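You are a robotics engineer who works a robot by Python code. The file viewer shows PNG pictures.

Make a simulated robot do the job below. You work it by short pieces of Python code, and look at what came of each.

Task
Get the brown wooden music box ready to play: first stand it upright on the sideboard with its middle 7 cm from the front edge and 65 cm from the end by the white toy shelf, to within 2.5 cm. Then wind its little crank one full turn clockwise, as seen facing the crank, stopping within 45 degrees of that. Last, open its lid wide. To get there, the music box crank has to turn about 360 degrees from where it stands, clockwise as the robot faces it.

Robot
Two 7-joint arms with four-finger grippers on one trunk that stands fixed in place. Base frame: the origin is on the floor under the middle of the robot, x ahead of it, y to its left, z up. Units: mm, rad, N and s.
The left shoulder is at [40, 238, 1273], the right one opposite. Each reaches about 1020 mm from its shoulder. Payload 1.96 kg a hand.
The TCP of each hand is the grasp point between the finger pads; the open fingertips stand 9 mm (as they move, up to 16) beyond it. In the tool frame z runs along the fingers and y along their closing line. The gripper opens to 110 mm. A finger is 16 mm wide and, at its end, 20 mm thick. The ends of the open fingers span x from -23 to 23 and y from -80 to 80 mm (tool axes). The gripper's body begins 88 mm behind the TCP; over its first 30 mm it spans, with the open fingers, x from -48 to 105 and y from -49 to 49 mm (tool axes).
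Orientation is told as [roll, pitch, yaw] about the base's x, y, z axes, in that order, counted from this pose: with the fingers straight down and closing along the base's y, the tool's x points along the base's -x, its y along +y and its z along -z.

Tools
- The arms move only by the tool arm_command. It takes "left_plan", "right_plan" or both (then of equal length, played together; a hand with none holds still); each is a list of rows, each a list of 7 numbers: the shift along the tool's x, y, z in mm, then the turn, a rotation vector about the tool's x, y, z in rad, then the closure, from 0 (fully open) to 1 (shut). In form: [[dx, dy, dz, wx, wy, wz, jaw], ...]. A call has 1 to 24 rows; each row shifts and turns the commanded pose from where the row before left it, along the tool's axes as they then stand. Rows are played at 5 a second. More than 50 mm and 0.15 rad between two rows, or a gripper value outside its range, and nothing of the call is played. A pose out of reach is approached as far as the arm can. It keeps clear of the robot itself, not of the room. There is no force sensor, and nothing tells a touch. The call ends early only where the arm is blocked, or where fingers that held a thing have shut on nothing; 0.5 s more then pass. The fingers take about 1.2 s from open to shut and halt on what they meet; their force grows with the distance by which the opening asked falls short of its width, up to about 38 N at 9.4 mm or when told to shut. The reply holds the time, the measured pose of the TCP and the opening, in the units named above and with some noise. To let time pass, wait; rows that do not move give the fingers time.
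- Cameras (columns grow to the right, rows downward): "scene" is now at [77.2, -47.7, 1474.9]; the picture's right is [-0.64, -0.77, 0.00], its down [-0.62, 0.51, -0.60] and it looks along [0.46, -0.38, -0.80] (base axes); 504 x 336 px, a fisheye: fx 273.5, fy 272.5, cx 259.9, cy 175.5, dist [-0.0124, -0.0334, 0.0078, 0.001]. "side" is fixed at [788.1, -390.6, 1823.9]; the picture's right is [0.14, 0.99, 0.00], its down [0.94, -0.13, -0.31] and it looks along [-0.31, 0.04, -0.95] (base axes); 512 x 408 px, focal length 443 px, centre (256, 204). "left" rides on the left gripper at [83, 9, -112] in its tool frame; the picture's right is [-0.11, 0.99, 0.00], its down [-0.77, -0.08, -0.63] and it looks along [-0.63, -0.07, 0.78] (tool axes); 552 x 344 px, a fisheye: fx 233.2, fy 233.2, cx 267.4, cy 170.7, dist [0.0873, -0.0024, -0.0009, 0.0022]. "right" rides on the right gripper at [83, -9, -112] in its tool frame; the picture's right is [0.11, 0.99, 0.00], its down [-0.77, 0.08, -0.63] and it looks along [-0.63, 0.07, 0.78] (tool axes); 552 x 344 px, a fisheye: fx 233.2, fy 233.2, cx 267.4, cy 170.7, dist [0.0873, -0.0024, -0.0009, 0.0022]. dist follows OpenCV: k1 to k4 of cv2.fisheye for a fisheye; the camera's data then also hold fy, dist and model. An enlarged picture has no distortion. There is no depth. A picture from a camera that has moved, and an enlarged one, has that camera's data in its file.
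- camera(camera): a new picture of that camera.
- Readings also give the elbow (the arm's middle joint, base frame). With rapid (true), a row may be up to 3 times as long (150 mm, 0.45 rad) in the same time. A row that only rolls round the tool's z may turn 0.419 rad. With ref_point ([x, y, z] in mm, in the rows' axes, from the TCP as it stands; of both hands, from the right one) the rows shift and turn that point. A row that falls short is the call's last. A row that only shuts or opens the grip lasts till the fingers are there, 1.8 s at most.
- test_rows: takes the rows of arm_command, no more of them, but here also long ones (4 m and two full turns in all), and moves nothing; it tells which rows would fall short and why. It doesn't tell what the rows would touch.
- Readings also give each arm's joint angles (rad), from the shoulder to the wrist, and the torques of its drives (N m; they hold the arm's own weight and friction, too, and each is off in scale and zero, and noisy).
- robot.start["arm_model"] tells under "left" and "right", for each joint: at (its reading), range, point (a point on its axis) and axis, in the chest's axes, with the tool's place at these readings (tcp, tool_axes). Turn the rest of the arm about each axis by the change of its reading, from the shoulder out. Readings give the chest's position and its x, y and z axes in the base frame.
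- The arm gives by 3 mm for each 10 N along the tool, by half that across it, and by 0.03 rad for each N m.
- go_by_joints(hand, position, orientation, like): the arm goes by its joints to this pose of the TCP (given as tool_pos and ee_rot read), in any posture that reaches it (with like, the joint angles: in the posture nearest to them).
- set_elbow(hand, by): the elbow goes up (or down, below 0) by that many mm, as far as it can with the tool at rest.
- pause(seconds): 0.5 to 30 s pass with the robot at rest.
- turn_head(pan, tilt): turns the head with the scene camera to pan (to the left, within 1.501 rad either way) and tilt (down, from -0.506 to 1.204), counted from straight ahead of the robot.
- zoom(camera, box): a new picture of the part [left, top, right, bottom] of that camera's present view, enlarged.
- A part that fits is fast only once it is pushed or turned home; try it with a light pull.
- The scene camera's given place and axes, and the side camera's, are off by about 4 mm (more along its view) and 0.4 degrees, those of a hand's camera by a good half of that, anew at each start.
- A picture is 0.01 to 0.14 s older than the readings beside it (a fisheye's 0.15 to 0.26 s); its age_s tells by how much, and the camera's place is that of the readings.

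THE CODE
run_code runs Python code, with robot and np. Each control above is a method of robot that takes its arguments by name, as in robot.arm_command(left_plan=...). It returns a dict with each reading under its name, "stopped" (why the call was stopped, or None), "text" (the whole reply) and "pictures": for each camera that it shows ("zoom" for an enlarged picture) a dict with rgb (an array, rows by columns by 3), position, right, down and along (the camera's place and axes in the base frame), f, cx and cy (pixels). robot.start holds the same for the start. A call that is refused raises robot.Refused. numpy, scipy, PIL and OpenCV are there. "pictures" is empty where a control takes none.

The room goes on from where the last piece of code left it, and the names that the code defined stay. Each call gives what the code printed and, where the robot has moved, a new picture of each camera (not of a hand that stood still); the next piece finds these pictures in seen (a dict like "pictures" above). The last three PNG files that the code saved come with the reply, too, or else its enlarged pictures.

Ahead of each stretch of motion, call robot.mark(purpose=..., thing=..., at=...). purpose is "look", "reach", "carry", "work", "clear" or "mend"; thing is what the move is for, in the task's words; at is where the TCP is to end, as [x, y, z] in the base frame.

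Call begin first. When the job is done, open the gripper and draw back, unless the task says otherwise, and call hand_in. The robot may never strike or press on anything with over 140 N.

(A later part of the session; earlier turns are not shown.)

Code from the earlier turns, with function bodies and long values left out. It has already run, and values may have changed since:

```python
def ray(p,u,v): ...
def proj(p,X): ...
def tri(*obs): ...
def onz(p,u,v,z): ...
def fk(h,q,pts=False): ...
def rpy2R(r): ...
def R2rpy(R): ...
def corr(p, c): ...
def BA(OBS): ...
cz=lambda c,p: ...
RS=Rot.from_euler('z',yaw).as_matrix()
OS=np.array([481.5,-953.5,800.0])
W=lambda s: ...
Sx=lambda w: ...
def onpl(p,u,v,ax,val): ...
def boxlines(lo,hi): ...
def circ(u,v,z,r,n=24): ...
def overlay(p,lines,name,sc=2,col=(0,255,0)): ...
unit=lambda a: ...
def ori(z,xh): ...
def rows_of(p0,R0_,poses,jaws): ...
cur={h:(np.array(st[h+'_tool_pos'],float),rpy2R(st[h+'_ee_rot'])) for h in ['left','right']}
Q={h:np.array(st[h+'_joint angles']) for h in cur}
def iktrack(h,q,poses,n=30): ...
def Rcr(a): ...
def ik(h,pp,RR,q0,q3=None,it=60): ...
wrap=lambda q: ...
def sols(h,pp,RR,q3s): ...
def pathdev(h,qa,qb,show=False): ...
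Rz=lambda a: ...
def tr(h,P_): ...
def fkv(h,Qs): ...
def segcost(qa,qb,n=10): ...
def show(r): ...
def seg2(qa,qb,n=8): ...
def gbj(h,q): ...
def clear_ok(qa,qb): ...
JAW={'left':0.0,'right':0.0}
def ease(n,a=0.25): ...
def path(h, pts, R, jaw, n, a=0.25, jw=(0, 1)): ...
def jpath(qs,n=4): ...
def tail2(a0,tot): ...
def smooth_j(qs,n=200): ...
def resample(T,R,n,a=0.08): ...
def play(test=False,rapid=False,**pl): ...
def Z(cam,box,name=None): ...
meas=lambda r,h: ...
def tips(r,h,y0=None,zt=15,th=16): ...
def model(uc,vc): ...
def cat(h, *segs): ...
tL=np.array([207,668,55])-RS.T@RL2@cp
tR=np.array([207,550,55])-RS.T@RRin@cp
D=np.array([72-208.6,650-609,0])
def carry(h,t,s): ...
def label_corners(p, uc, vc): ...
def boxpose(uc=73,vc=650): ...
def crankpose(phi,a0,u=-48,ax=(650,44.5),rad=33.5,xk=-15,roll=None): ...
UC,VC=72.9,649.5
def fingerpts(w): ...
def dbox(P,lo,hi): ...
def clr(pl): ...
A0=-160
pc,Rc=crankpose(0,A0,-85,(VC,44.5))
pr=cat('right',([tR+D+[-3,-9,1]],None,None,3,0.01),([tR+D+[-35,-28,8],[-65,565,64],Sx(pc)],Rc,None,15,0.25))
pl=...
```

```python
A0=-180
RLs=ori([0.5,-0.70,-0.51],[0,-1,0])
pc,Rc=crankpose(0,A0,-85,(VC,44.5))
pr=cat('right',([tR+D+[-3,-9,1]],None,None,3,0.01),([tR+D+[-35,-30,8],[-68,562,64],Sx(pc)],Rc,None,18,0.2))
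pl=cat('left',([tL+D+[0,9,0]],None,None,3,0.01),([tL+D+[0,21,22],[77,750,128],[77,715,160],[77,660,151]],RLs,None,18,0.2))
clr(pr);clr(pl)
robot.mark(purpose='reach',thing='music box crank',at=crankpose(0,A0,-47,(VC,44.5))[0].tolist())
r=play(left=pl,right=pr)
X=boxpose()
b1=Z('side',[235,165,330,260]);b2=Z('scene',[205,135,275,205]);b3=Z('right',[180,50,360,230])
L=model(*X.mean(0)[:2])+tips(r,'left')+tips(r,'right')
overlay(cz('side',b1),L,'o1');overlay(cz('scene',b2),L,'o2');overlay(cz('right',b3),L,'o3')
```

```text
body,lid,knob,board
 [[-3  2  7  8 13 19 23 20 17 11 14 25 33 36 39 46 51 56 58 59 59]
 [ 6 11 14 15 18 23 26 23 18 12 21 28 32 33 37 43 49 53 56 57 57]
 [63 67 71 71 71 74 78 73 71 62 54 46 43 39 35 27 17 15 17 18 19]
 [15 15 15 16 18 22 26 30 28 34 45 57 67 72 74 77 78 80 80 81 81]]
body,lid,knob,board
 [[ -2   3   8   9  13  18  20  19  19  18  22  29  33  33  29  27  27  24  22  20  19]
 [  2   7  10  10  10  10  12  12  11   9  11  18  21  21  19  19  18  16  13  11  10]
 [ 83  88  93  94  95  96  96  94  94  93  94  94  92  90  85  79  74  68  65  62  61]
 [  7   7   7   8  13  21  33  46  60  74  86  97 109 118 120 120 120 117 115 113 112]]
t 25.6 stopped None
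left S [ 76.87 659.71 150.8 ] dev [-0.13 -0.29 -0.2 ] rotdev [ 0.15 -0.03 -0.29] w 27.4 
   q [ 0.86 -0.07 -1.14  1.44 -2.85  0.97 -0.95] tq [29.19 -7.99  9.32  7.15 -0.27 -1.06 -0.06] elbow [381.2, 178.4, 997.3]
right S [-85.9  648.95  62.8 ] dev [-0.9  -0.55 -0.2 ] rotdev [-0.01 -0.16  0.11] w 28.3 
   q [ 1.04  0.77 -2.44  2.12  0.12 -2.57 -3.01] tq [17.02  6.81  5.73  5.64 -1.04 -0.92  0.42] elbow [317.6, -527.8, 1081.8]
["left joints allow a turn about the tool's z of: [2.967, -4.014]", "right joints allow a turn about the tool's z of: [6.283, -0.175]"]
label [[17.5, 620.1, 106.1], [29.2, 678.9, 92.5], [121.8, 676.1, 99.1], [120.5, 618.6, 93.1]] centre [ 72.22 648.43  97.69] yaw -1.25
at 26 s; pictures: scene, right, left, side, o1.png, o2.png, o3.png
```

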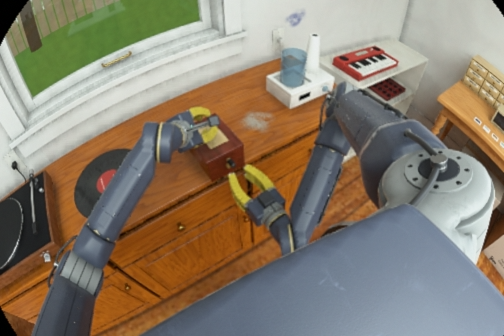

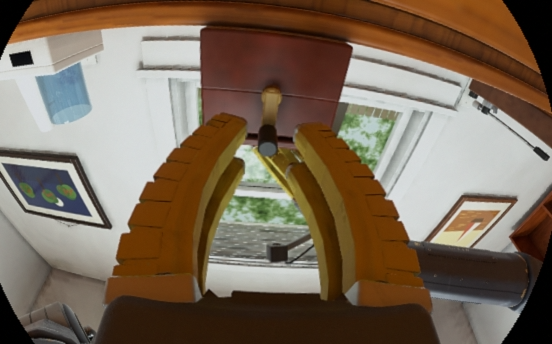

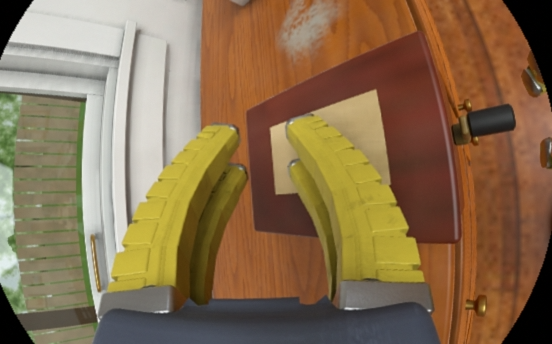

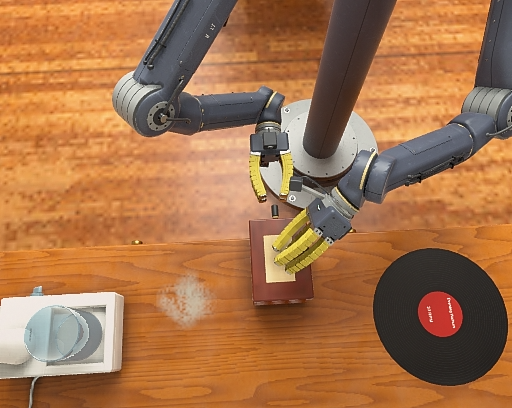

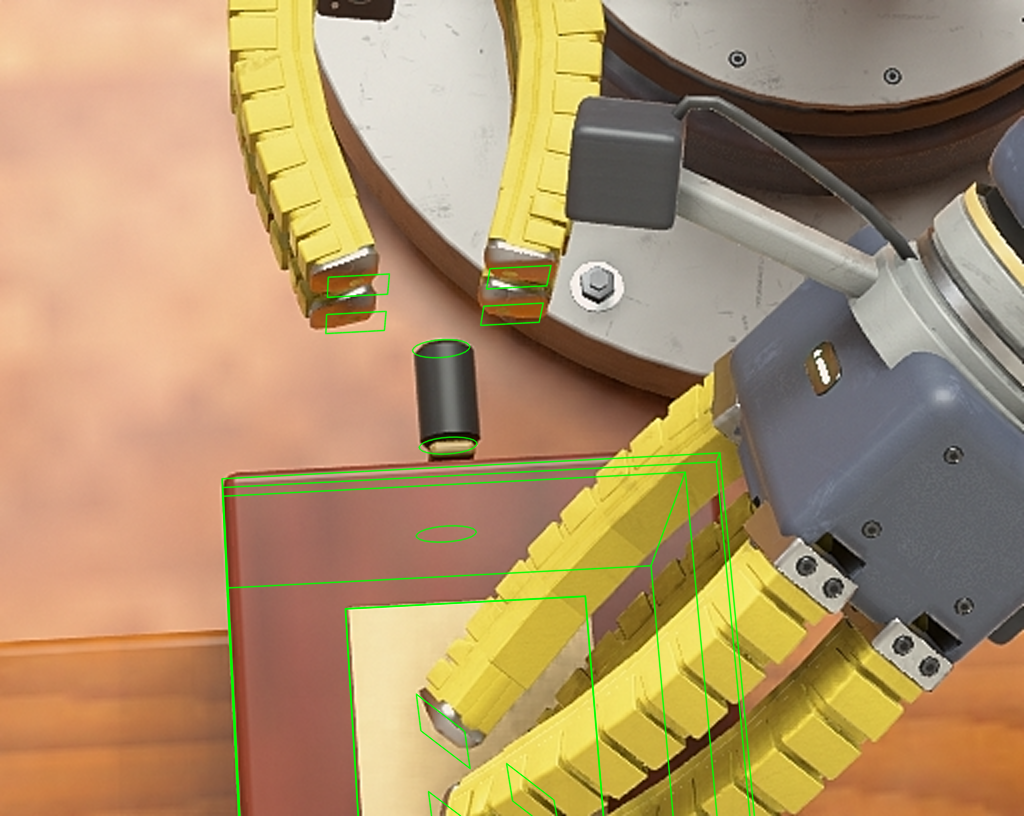

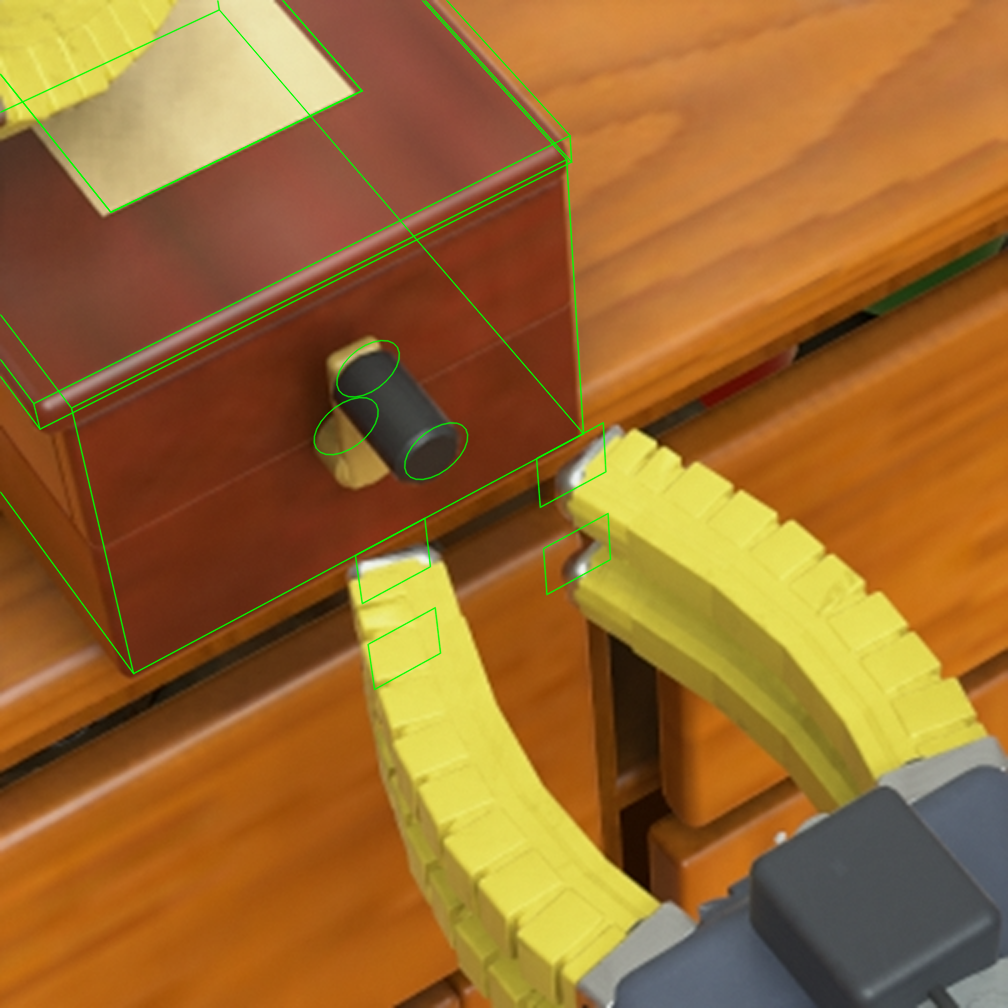

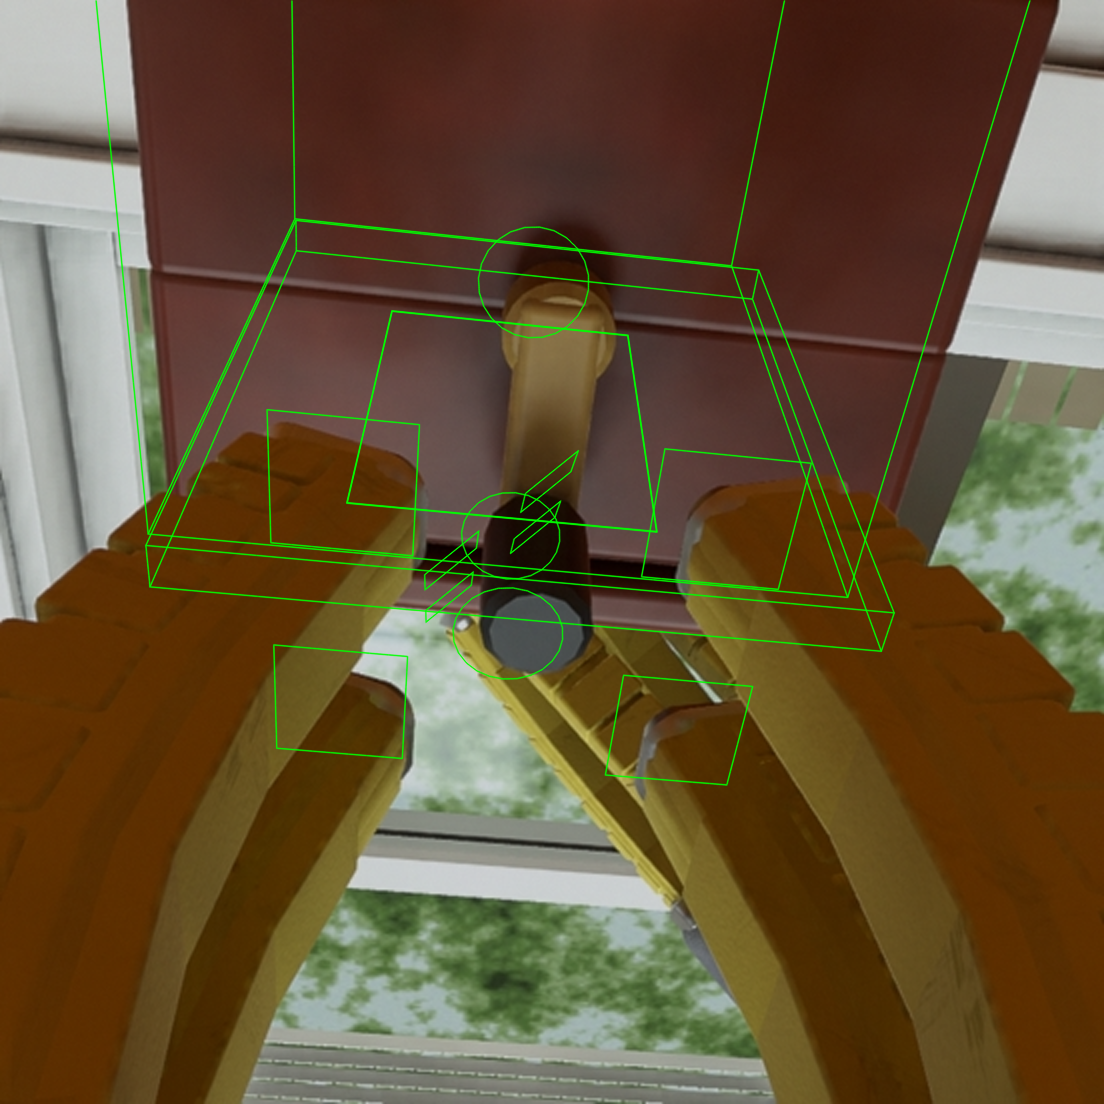

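```python
AX=(649.8,46.3);RAD=32
cpz=lambda f,u=-44: crankpose(f,A0,u,AX,RAD)
print(tr('right',[cpz(f) for f in range(0,361,20)]))
pr=cat('right',([Sx(cpz(0)[0])],cpz(0)[1],None,7,0.4));pr[0].append(pr[0][-1]);pr[1].append(1-13/110)
pl=cat('left',([[77,660,136.5]],None,None,7,0.4));pl[0].append(pl[0][-1]);pl[1].append(pl[1][-1])
robot.mark(purpose='reach',thing='music box crank',at=cpz(0)[0].tolist())
r=play(left=pl,right=pr)
b1=Z('left',[430,50,552,190],'b1');b2=Z('scene',[195,120,275,200],'b2');b3=Z('right',[180,70,360,250],'b3')
```

```text
every row is in reach
t 27.9 stopped None
left S [ 77.12 659.13 138.9 ] dev [ 0.12 -0.87  2.4 ] rotdev [ 0.09 -0.11 -0.29] w 27.3 
   q [ 0.85 -0.07 -1.15  1.42 -2.85  0.94 -0.96] tq [23.41 -6.51  6.13  4.24 -0.14  0.14  0.02] elbow [377.9, 175.2, 992.3]
right S [-44.8  648.34  64.7 ] dev [-0.8  -1.46  1.4 ] rotdev [ 0.01 -0.16  0.06] w 15.2 
   q [ 1.13  0.74 -2.47  2.06  0.13 -2.46 -3.02] tq [18.4   6.08  5.95  4.59 -0.96 -0.89  0.45] elbow [338.3, -520.3, 1103.3]
["left joints allow a turn about the tool's z of: [2.967, -4.014]", "right joints allow a turn about the tool's z of: [6.283, -0.175]"]
at 28 s; pictures: scene, right, left, side, b1.png, b2.png, b3.png
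```

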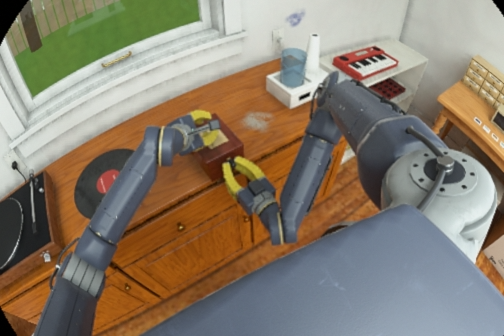

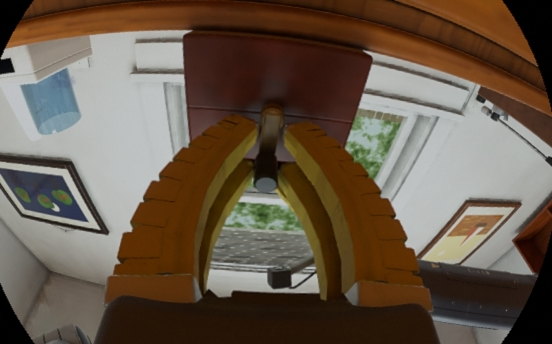

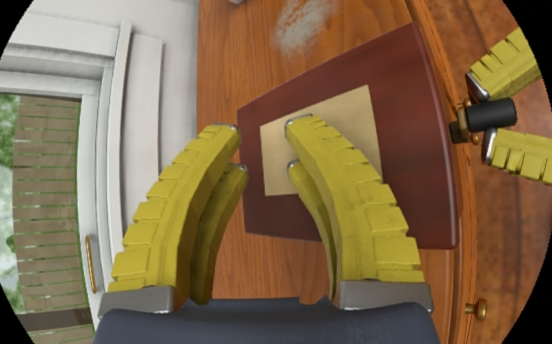

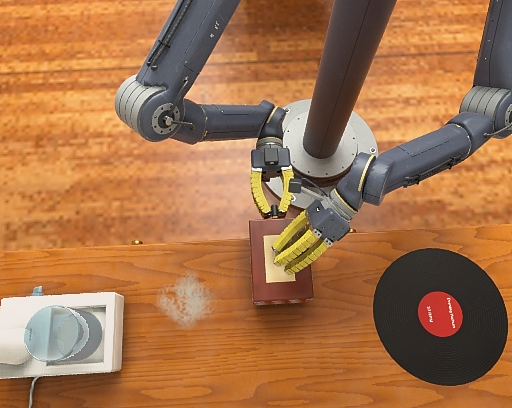

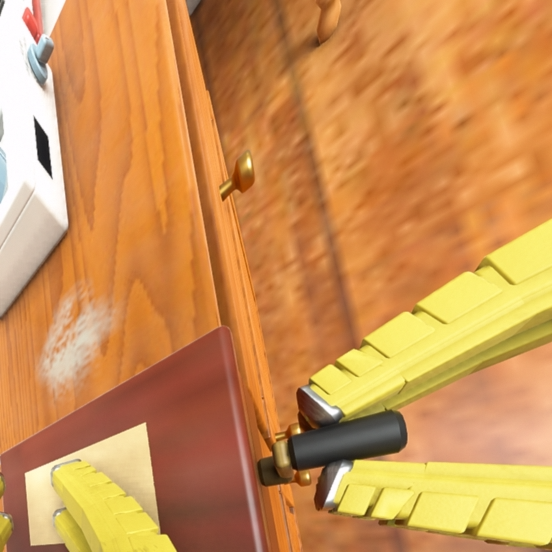

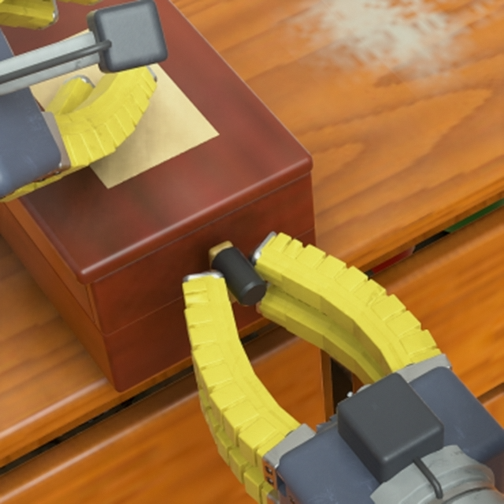

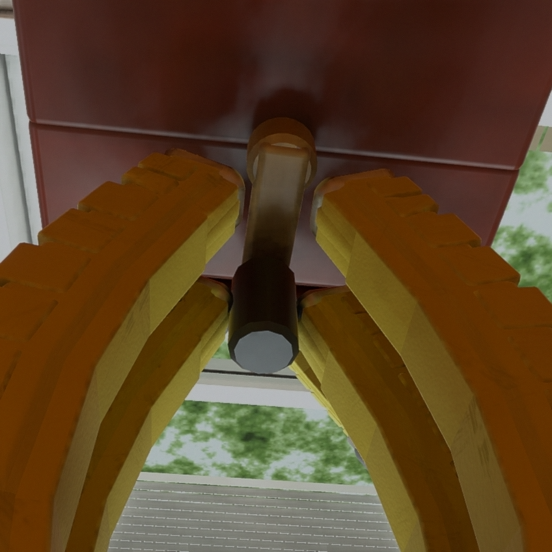

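```python
robot.mark(purpose='work',thing='music box crank',at=cpz(360)[0].tolist())
fs=ease(24,0.07)*180
r=play(right=([cpz(f) for f in fs],[JAW['right']]*24))
b1=Z('left',[430,50,552,190],'b1');b2=Z('scene',[195,120,275,200],'b2');b3=Z('right',[180,70,360,250],'b3')
```

```text
t 33.1 stopped None
left S [ 76.92 659.11 138.8 ] dev [-0.08 -0.89  2.3 ] rotdev [ 0.12 -0.07 -0.2 ] w 27.3 
   q [ 0.85 -0.07 -1.15  1.42 -2.85  0.94 -0.96] tq [24.3  -6.76  7.25  3.93 -0.19 -0.2  -0.02] elbow [377.9, 175.2, 992.3]
right S [-43.77 649.13  30.1 ] dev [ 0.23 -0.67  0.8 ] rotdev [-0.08  0.2   0.03] w 14.4 
   q [ 0.57  0.9  -1.71  1.96 -0.52 -1.8  -0.52] tq [14.06 12.34  8.25  6.27 -1.44 -1.33  0.47] elbow [196.6, -565.1, 1017.8]
["right joints allow a turn about the tool's z of: [6.283, -3.316]"]
at 33 s; pictures: scene, right, side, b1.png, b2.png, b3.png
```

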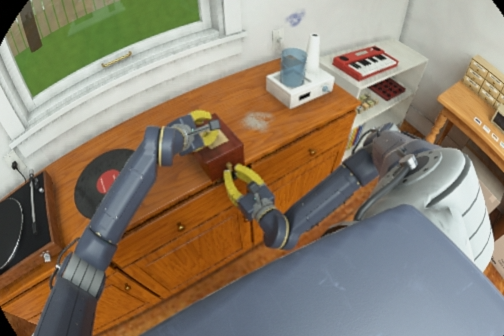

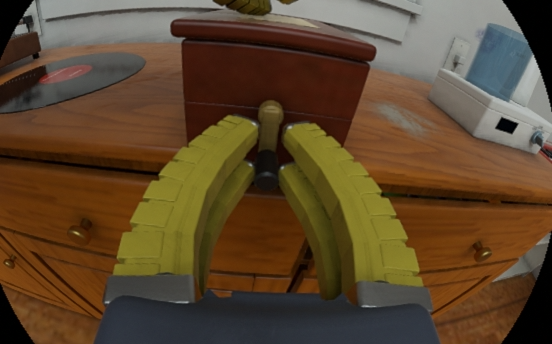

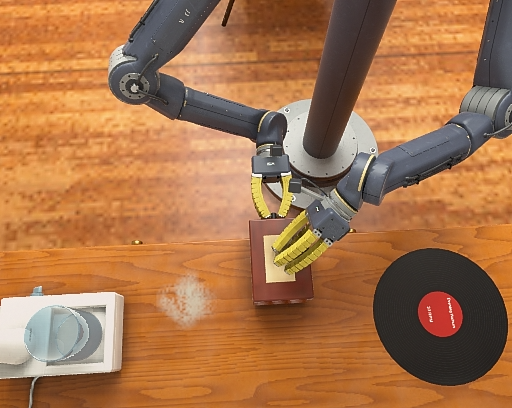

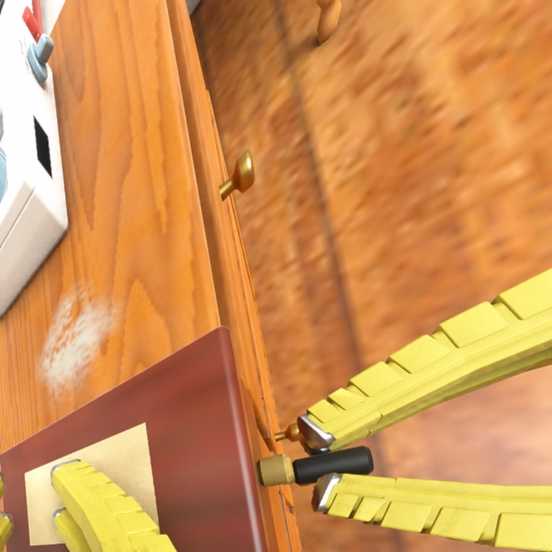

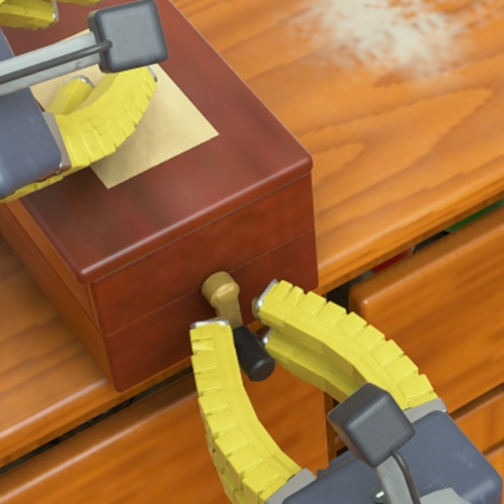

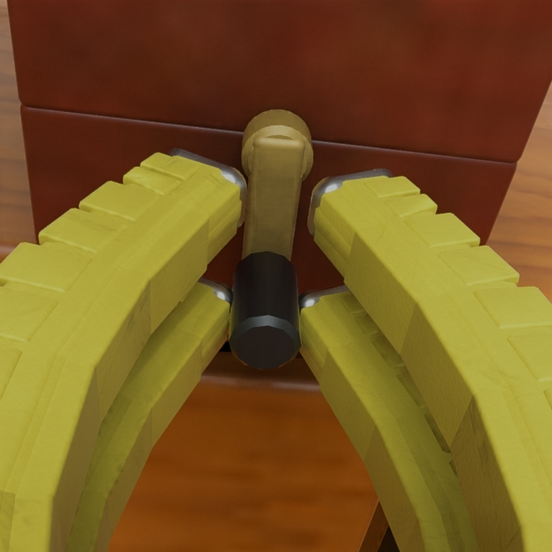

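```python
r=play(right=([cpz(180+f) for f in fs],[JAW['right']]*24))
b1=Z('left',[430,50,552,190],'b1');b2=Z('scene',[195,120,275,200],'b2');b3=Z('right',[180,70,360,250],'b3')
```

```text
t 38.1 stopped None
left S [ 76.95 658.81 138.8 ] dev [-0.05 -1.19  2.3 ] rotdev [ 0.19 -0.17 -0.35] w 27.3 
   q [ 0.85 -0.07 -1.15  1.42 -2.85  0.94 -0.96] tq [23.81 -6.58  7.01  3.8  -0.07 -0.08  0.03] elbow [376.9, 176.9, 991.7]
right S [-44.29 649.38  65.9 ] dev [-0.29 -0.42  2.6 ] rotdev [-0.14  0.07  0.29] w 15.2 
   q [ 0.1   0.88 -1.02  2.06 -0.78 -1.35  2.2 ] tq [ 8.17 14.62  6.98  6.49 -0.82 -0.29  0.41] elbow [90.3, -562.8, 971.3]
["right joints allow a turn about the tool's z of: [3.84, -6.283]"]
at 38 s; pictures: scene, right, side, b1.png, b2.png, b3.png
```

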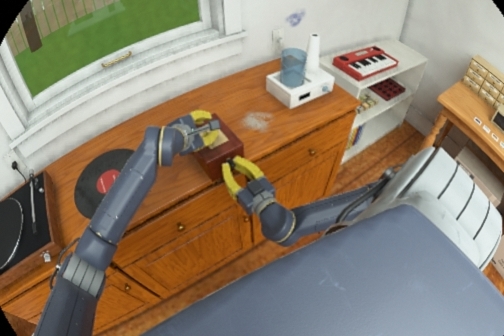

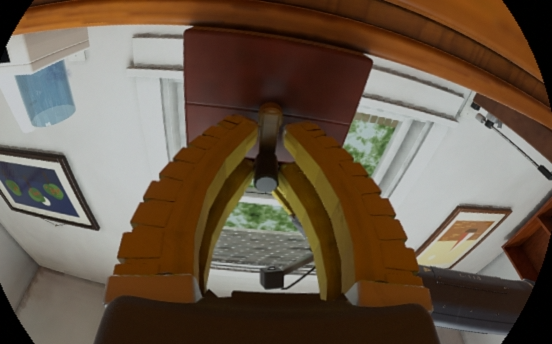

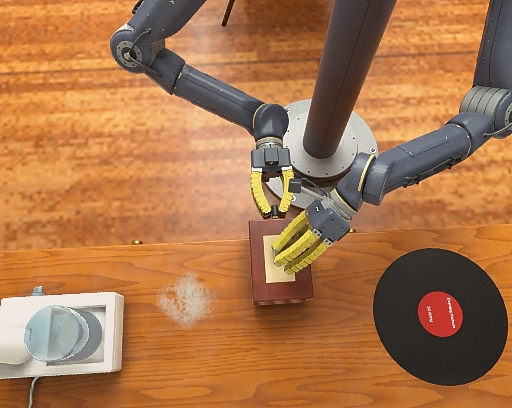

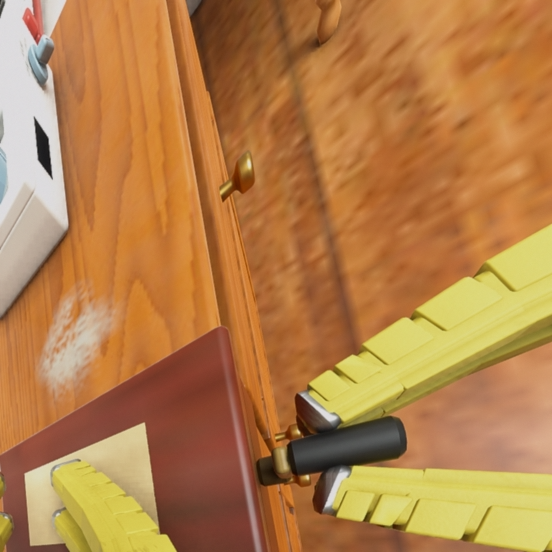

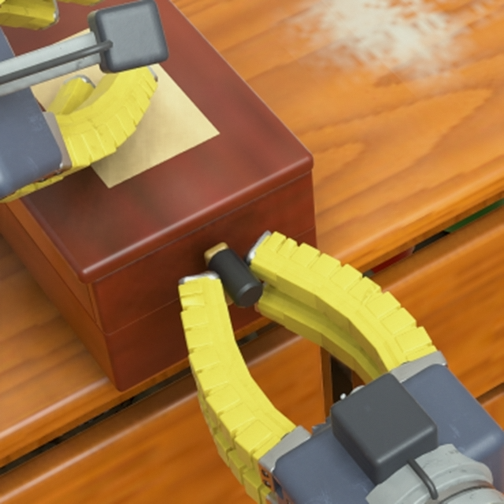

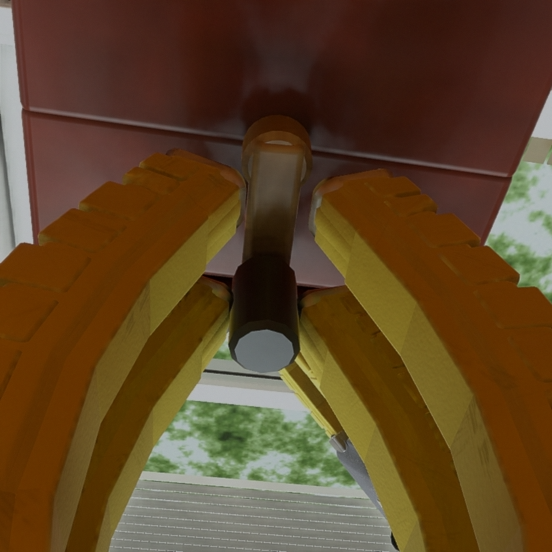

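```python
HV,HZ=VC-59,93.3
def Rl(psi): return ori([0,-np.cos(np.radians(psi)),-np.sin(np.radians(psi))],[-1,0,0])
cl=np.array([0,14,10.])
def lidpose(th,rad,psi,u=73):
    R=Rl(psi);return W([u,HV+rad*np.cos(np.radians(th)),HZ+rad*np.sin(np.radians(th))])-R@cl,R
def lidp(th): return lidpose(th,np.interp(th,[0,6,18,30,130],[120,119.5,113,110,110]),20+0.42*max(th,0))
t0=Sx(W([73,VC+59+6,86])-Rl(20)@cl);print(t0)
pl=cat('left',([[77,660,136.5]],None,None,1,0.01),([[77,672,150],[75,722,146],[73,738,118],t0+[0,12,1],t0],Rl(20),None,16,0.25))
pr=cat('right',([Sx(cur['right'][0])],None,0.65,1,0.01),([[-140,AX[0],66]],None,0.0,16,0.25))
clr(pl);clr(pr)
print(tr('left',pl[0][2::2]+[lidp(t) for t in range(0,121,10)]));play(test=True,left=pl,right=pr)
```

```text
[ 73.   719.11 102.58]
body,lid,knob,board
 [[  4   6  10  15  17  17  17  18  21  23  19  19  15  11   6   2   1]
 [ -4  -3   1   7   9   8   8   8  10  11   7   9   7   6   7   7   8]
 [ 50  51  53  58  61  65  72  78  82  86  88  91  90  86  82  79  78]
 [ 97  99 103 108 110 109 108 107 105 101  92  81  70  64  64  64  64]]
body,lid,knob,board
 [[ 18  19  22  27  34  42  50  58  66  74  82  90  98 105 110 113 114]
 [ 17  18  21  26  33  40  48  56  64  72  80  88  96 103 108 111 112]
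 [ 10  10  11  13  16  19  24  30  37  45  53  61  69  77  82  85  86]
 [ 50  50  52  56  61  67  74  80  88  95 102 110 117 124 128 131 132]]
left hand would fall short: row 17, 18, 19, 20, 21 (row 17: joint 2 at its end (1 is at the shoulder); short by 21.0 mm and 0.07 rad; no clear posture reaches the last pose from here; it does with the tool turned by [-0.401, -0.314, 0.122] rad about the base axes)
TEST left hand would fall short: row 16 (row 16: joint 7 at its end (1 is at the shoulder); short by 4.0 mm and 0.035 rad; another posture of the arm reaches the last pose) {'left_plan': (np.float64(12.4), np.float64(0.088)), 'right_plan': (np.float64(8.0), np.float64(0.0))}
at 38 s; pictures: scene, side
```

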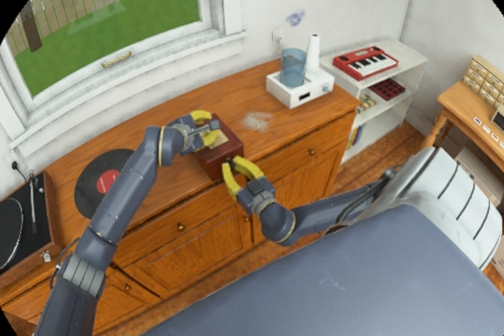

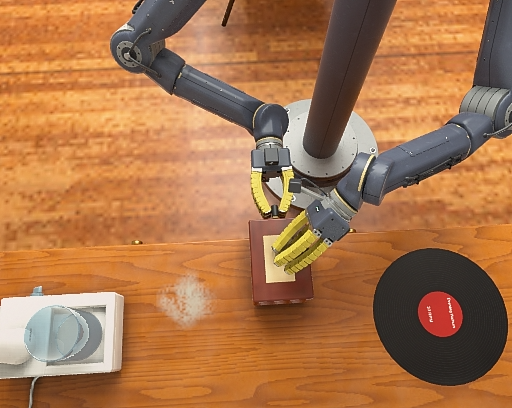

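```python
def Rl(psi,g):
    c,s=np.cos(np.radians(psi)),np.sin(np.radians(psi));cg,sg=np.cos(np.radians(g)),np.sin(np.radians(g))
    return ori([c*sg,-c*cg,-s],[-cg,-sg,0])
cl=np.array([21,14,10.])
def lidpose(th,rad,psi,g,u=55):
    R=Rl(psi,g);return W([u,HV+rad*np.cos(np.radians(th)),HZ+rad*np.sin(np.radians(th))])-R@cl,R
for g0,g1,psi0,psi1 in [(0,0,25,45),(0,15,28,45),(10,10,22,40),(15,15,22,45),(15,25,22,50),(25,25,22,45),(20,20,22,30)]:
    lp=lambda th: lidpose(th,np.interp(th,[0,6,18,30,130],[120,119.5,113,110,110]),psi0+(psi1-psi0)*th/110,g0+(g1-g0)*th/110)
    t0=Sx(W([55,VC+59+6,86])-Rl(psi0,g0)@cl)
    pl=cat('left',([[77,672,150],[75,722,146],[73,742,118],t0+[0,12,1],t0],Rl(psi0,g0),None,12,0.25))
    print(g0,g1,psi0,psi1,tr('left',pl[0]+[lp(t) for t in range(10,121,10)]))
    iktrack('left',Q['left'],[pl[0][-1],lp(50),lp(110)],10)
```

```text
0 0 25 45 left hand would fall short: row 24 (row 24: joint 2 at its end (1 is at the shoulder); short by 18.0 mm and 0.035 rad; no clear posture reaches the last pose from here; it does with the tool turned by [-0.035, -0.384, 0.349] rad about the base axes)
[ 1.02  0.05 -1.31  1.07 -1.38  0.87 -2.99] elbow [ 421.  227. 1046.] wrist [636. -39. 999.] err 0.0 
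[ 1.25 -0.04 -1.44  1.12 -1.52  0.87 -2.6 ] elbow [ 460.  187. 1139.] wrist [ 629. -113. 1122.] err 0.0 
[ 1.38 -0.4  -1.52  0.68 -1.53  1.03 -2.62] elbow [ 428.   36. 1201.] wrist [ 618. -251. 1175.] err 0.0 
0 15 28 45 every row is in reach
[ 1.04  0.04 -1.34  1.08 -1.43  0.87 -2.92] elbow [ 427.  226. 1056.] wrist [ 635.  -45. 1010.] err 0.0 
[ 1.27 -0.01 -1.49  1.23 -1.68  0.77 -2.28] elbow [ 463.  199. 1145.] wrist [ 607. -114. 1128.] err 0.0 
[ 1.4  -0.31 -1.59  0.95 -1.82  0.85 -1.97] elbow [ 445.   70. 1203.] wrist [ 576. -248. 1175.] err 0.0 
10 10 22 40 every row is in reach
[ 1.    0.12 -1.39  1.23 -1.4   0.56 -2.69] elbow [ 416.  258. 1038.] wrist [599. -30. 988.] err 0.0 
[ 1.28  0.03 -1.57  1.29 -1.6   0.56 -2.17] elbow [ 465.  217. 1147.] wrist [ 596. -100. 1109.] err 0.0 
[ 1.4  -0.29 -1.63  0.94 -1.58  0.74 -2.17] elbow [ 448.   80. 1199.] wrist [ 589. -233. 1160.] err 0.0 
15 15 22 45 every row is in reach
[ 1.06  0.15 -1.52  1.31 -1.45  0.35 -2.41] elbow [ 426.  271. 1056.] wrist [580. -31. 988.] err 0.0 
[ 1.39  0.02 -1.73  1.35 -1.73  0.43 -1.79] elbow [ 475.  215. 1189.] wrist [ 579. -105. 1117.] err 0.0 
[ 1.49 -0.32 -1.75  0.95 -1.59  0.72 -1.95] elbow [ 447.   67. 1233.] wrist [ 576. -248. 1175.] err 0.0 
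15 25 22 50 left hand would fall short: row 24 (row 24: joint 2 at its end (1 is at the shoulder); short by 4.0 mm and 0.017 rad; no clear posture reaches the last pose from here; it does with the tool turned by [-0.244, -0.087, 0.0] rad about the base axes)
[ 1.06  0.15 -1.52  1.31 -1.45  0.35 -2.41] elbow [ 426.  271. 1056.] wrist [580. -31. 988.] err 0.0 
[ 1.4   0.02 -1.73  1.39 -2.01  0.5  -1.49] elbow [ 476.  214. 1192.] wrist [ 565. -113. 1124.] err 0.0 
[ 1.52 -0.35 -1.77  0.98 -1.84  0.82 -1.61] elbow [ 443.   55. 1246.] wrist [ 554. -267. 1188.] err 0.0 
25 25 22 45 every row is in reach
[ 1.    0.17 -1.48  1.43 -2.36  0.34 -1.5 ] elbow [ 413.  279. 1037.] wrist [543. -37. 988.] err 0.0 
[ 1.21  0.04 -1.49  1.46 -2.38  0.71 -1.44] elbow [ 457.  223. 1121.] wrist [ 546. -111. 1117.] err 0.0 
[ 1.37 -0.3  -1.55  1.06 -2.16  0.9  -1.61] elbow [ 445.   77. 1189.] wrist [ 548. -251. 1175.] err 0.0 
20 20 22 30 every row is in reach
[ 1.12  0.16 -1.65  1.37 -1.87  0.19 -1.79] elbow [ 437.  276. 1077.] wrist [561. -33. 988.] err 0.0 
[ 1.2   0.07 -1.52  1.43 -2.17  0.48 -1.57] elbow [ 455.  236. 1116.] wrist [ 558.  -93. 1093.] err 0.0 
[ 1.28 -0.2  -1.55  1.16 -2.11  0.57 -1.6 ] elbow [ 449.  119. 1150.] wrist [ 552. -210. 1128.] err 0.0
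at 38 s; pictures: scene, side
```

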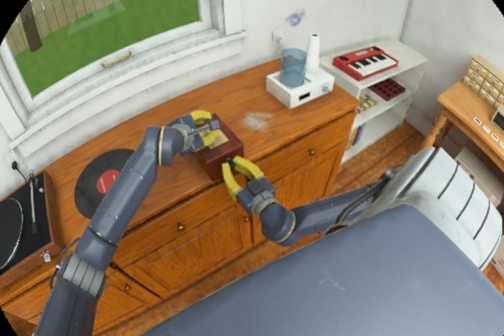

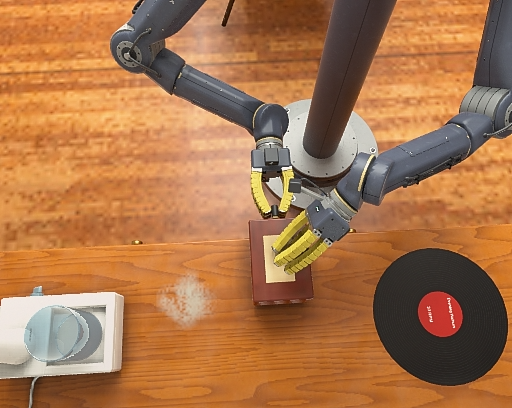

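```python
g0,g1,psi0,psi1=9,10,22,40
t0=Sx(W([55,VC+59+7,86])-Rl(psi0,g0)@cl)
pl=cat('left',([[77,660,136.5]],None,None,1,0.01),([[77,672,151],[75,724,147],[73,742,118],t0+[0,12,1],t0],Rl(psi0,g0),None,16,0.25))
pl[0][0]=cur['left']
pr=cat('right',([Sx(cur['right'][0])],None,0.65,1,0.01),([[-140,AX[0],66]],None,0.0,16,0.25));pr[0][0]=cur['right']
clr(pl)
robot.mark(purpose='reach',thing='music box lid',at=W(t0).tolist())
r=play(left=pl,right=pr)
b1=Z('left',[200,60,360,200]);b2=Z('scene',[170,125,240,195]);b3=Z('right',[220,60,360,200])
L=model(UC,VC)+tips(r,'left',zt=12)
overlay(cz('left',b1),L,'o1');overlay(cz('scene',b2),L,'o2');overlay(cz('right',b3),[],'o3')
```

```text
body,lid,knob,board
 [[  4   6  10  16  19  18  18  19  24  25  20  21  17  12   7   3   2]
 [ -4  -3   2   8  10  10   9  10  13  14   9  11   9   7   7   8   8]
 [ 50  51  54  58  61  66  72  78  84  87  90  93  93  90  86  83  82]
 [ 97  99 103 109 112 111 110 109 107 104  94  83  73  65  65  65  66]]
t 42.3 stopped None
left S [ 75.47 722.11 102.4 ] dev [ 0.36 -0.65 -0.33] rotdev [-0.11 -0.13 -0.06] w 27.7 
   q [ 0.97  0.11 -1.32  1.22 -1.46  0.63 -2.73] tq [31.53 -3.71 11.01  5.24  0.34 -0.51  0.04] elbow [410.7, 255.4, 1029.1]
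right S [-140.02  649.26   66.7 ] dev [-0.02 -0.54  0.7 ] rotdev [-0.26  0.29  0.17] w 107.5 
   q [-0.08  0.92 -1.05  2.19 -0.88 -1.49  2.25] tq [ 4.07 14.12  5.77  8.69 -1.45 -0.67  0.47] elbow [33.0, -573.0, 980.2]
["left joints allow a turn about the tool's z of: [0.175, -6.283]", "right joints allow a turn about the tool's z of: [4.189, -6.283]"]
at 42 s; pictures: scene, right, left, side, o1.png, o2.png, o3.png
```

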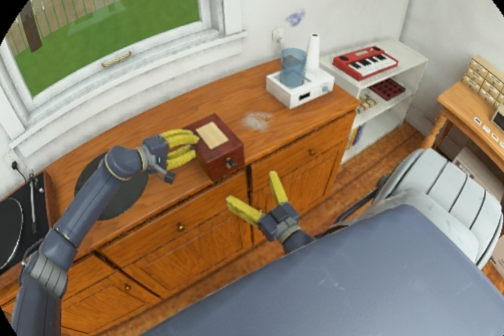

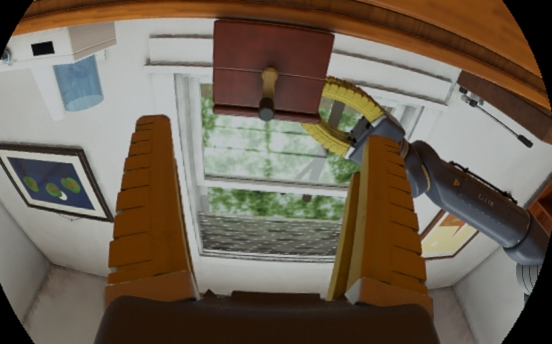

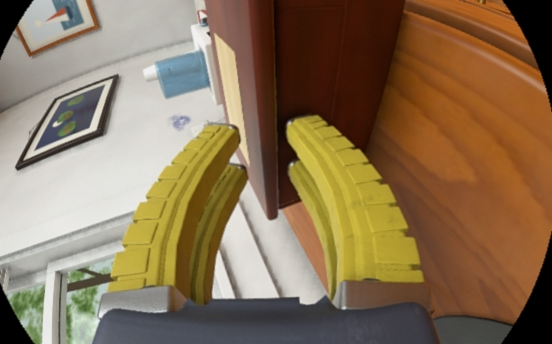

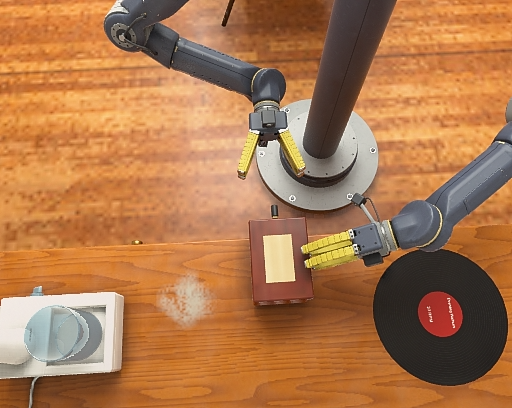

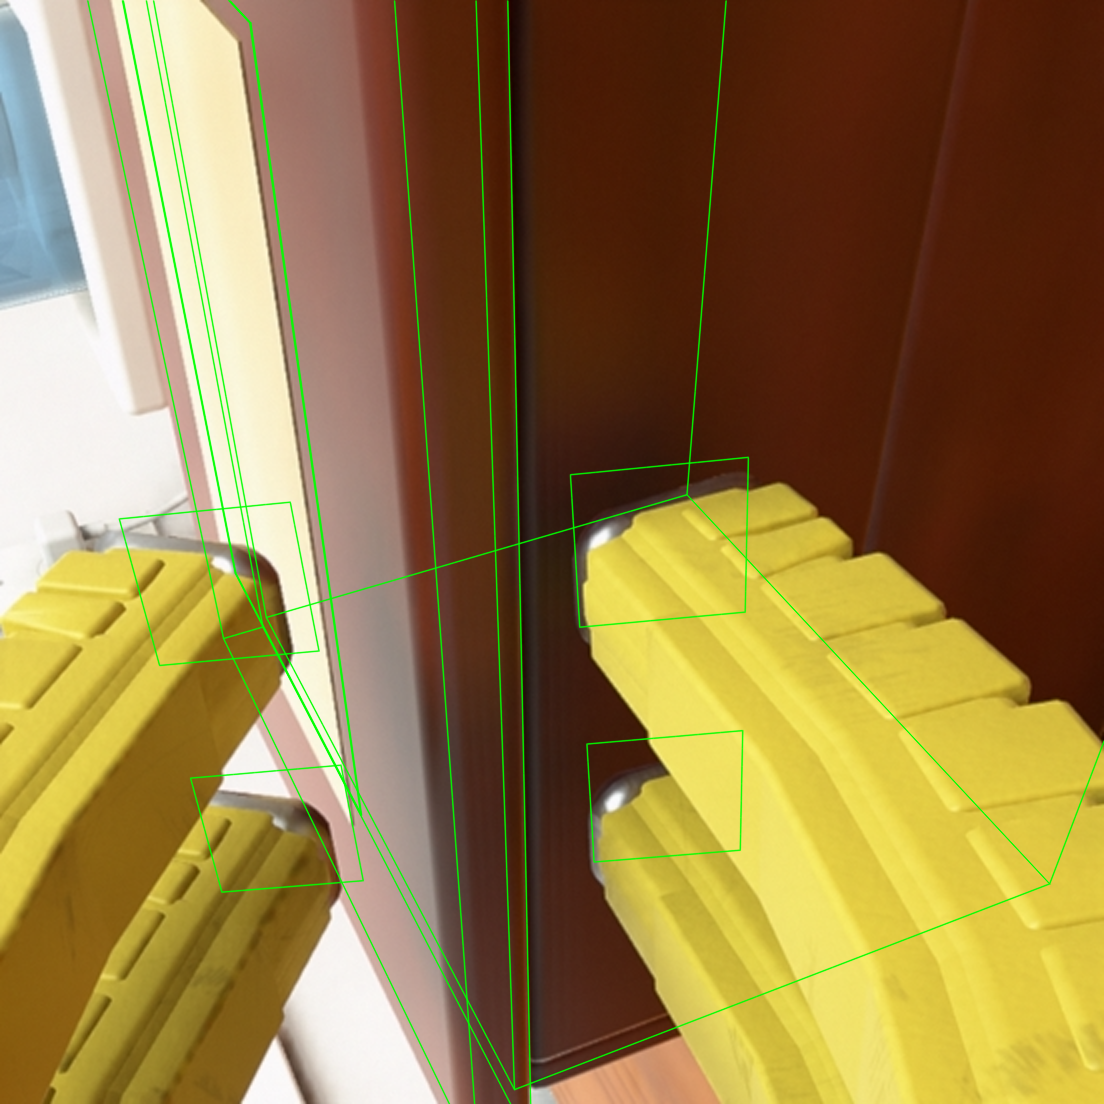

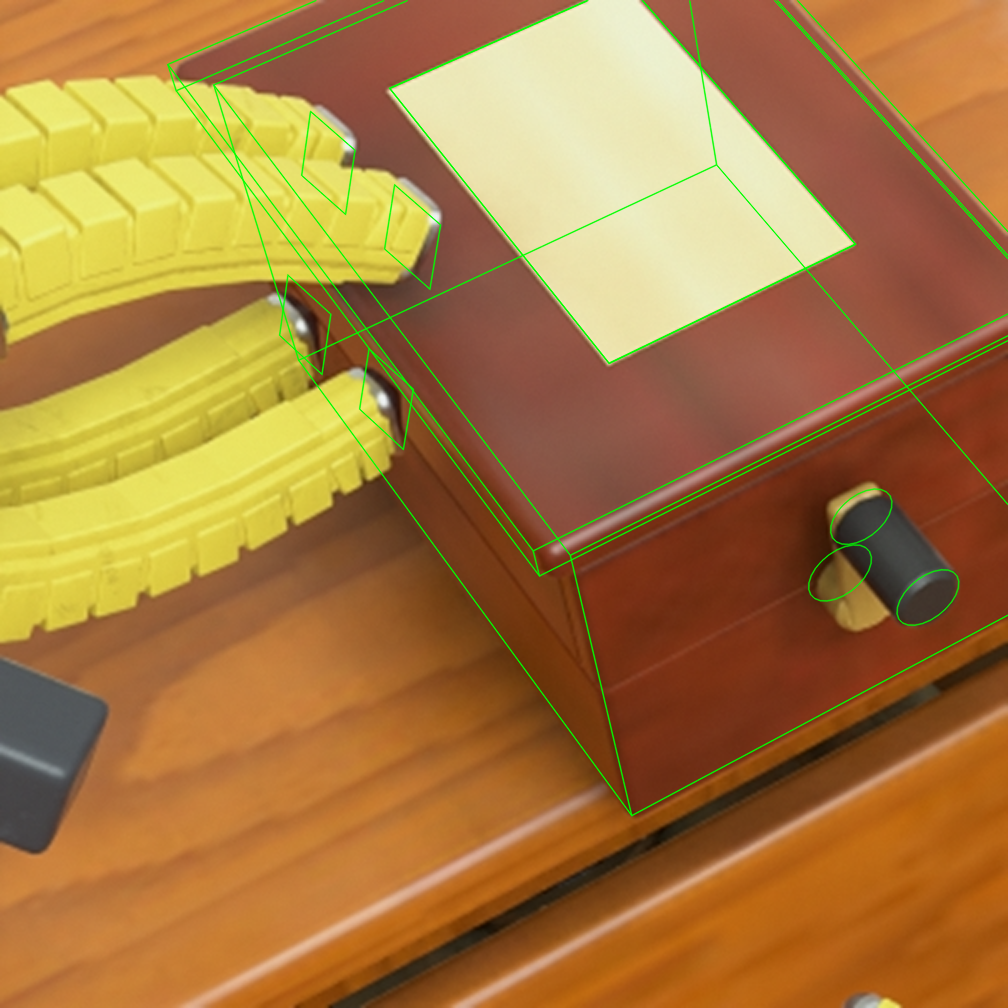

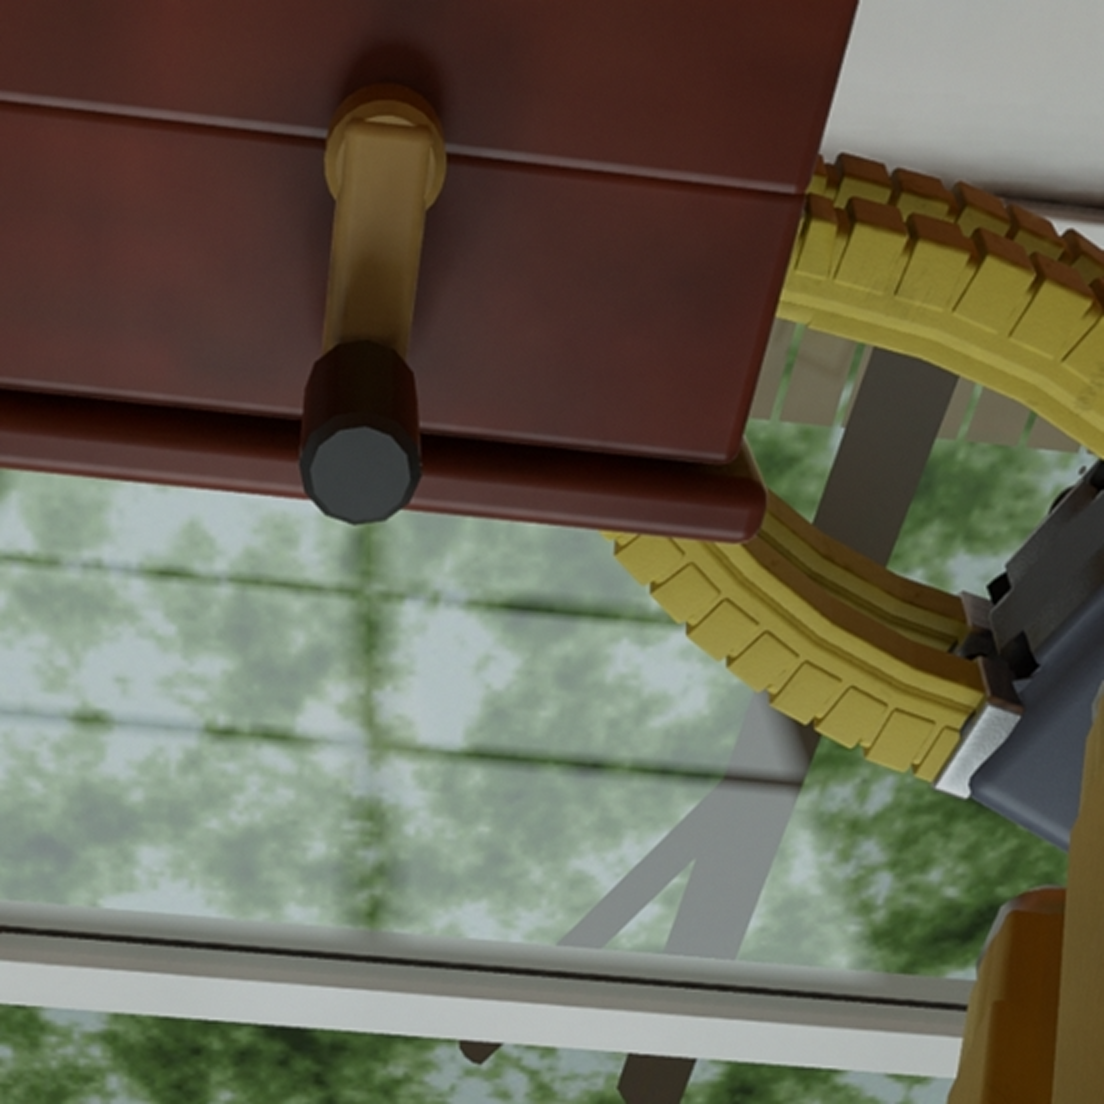

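```python
def lp(th):
    rad=119.5/np.cos(np.radians(th)) if th<=9 else np.interp(th,[9,14,22,32,130],[121,117,112,110,110])
    t=max(th,0);return lidpose(th,rad,psi0+(psi1-psi0)*t/110,g0+(g1-g0)*t/110)
ths=[-2.6,-1,1,3.5,6,9,12.5,16.5,21,26,31,35]
P_=[lidpose(-3.1,122,psi0,g0)]+[lp(t) for t in ths]
robot.mark(purpose='work',thing='music box lid',at=lp(100)[0].tolist())
r=play(left=(P_,[JAW['left']]*len(P_)))
b2=Z('scene',[160,100,260,195],'b2');b3=Z('right',[200,50,360,200],'b3');b1=Z('side',[230,200,350,320],'b1')
```

```text
t 45.5 stopped None
left S [ 76.46 686.97 172.9 ] dev [ 1.11  0.66 -0.54] rotdev [ 0.06 -0.05  0.14] w 27.7 
   q [ 1.17  0.07 -1.45  1.29 -1.63  0.62 -2.31] tq [32.42 -4.07 12.05  3.19  0.3  -0.8  -0.03] elbow [450.0, 236.7, 1104.8]
right S [-140.33  649.33   66.6 ] dev [-0.33 -0.47  0.6 ] rotdev [-0.29  0.34  0.06] w 107.5 
   q [-0.09  0.92 -1.05  2.19 -0.88 -1.49  2.25] tq [ 4.8  14.98  6.03  8.9  -1.34 -0.61  0.39] elbow [32.3, -574.7, 978.7]
["left joints allow a turn about the tool's z of: [0.698, -5.76]"]
at 48 s; pictures: scene, left, side, b2.png, b3.png, b1.png
```

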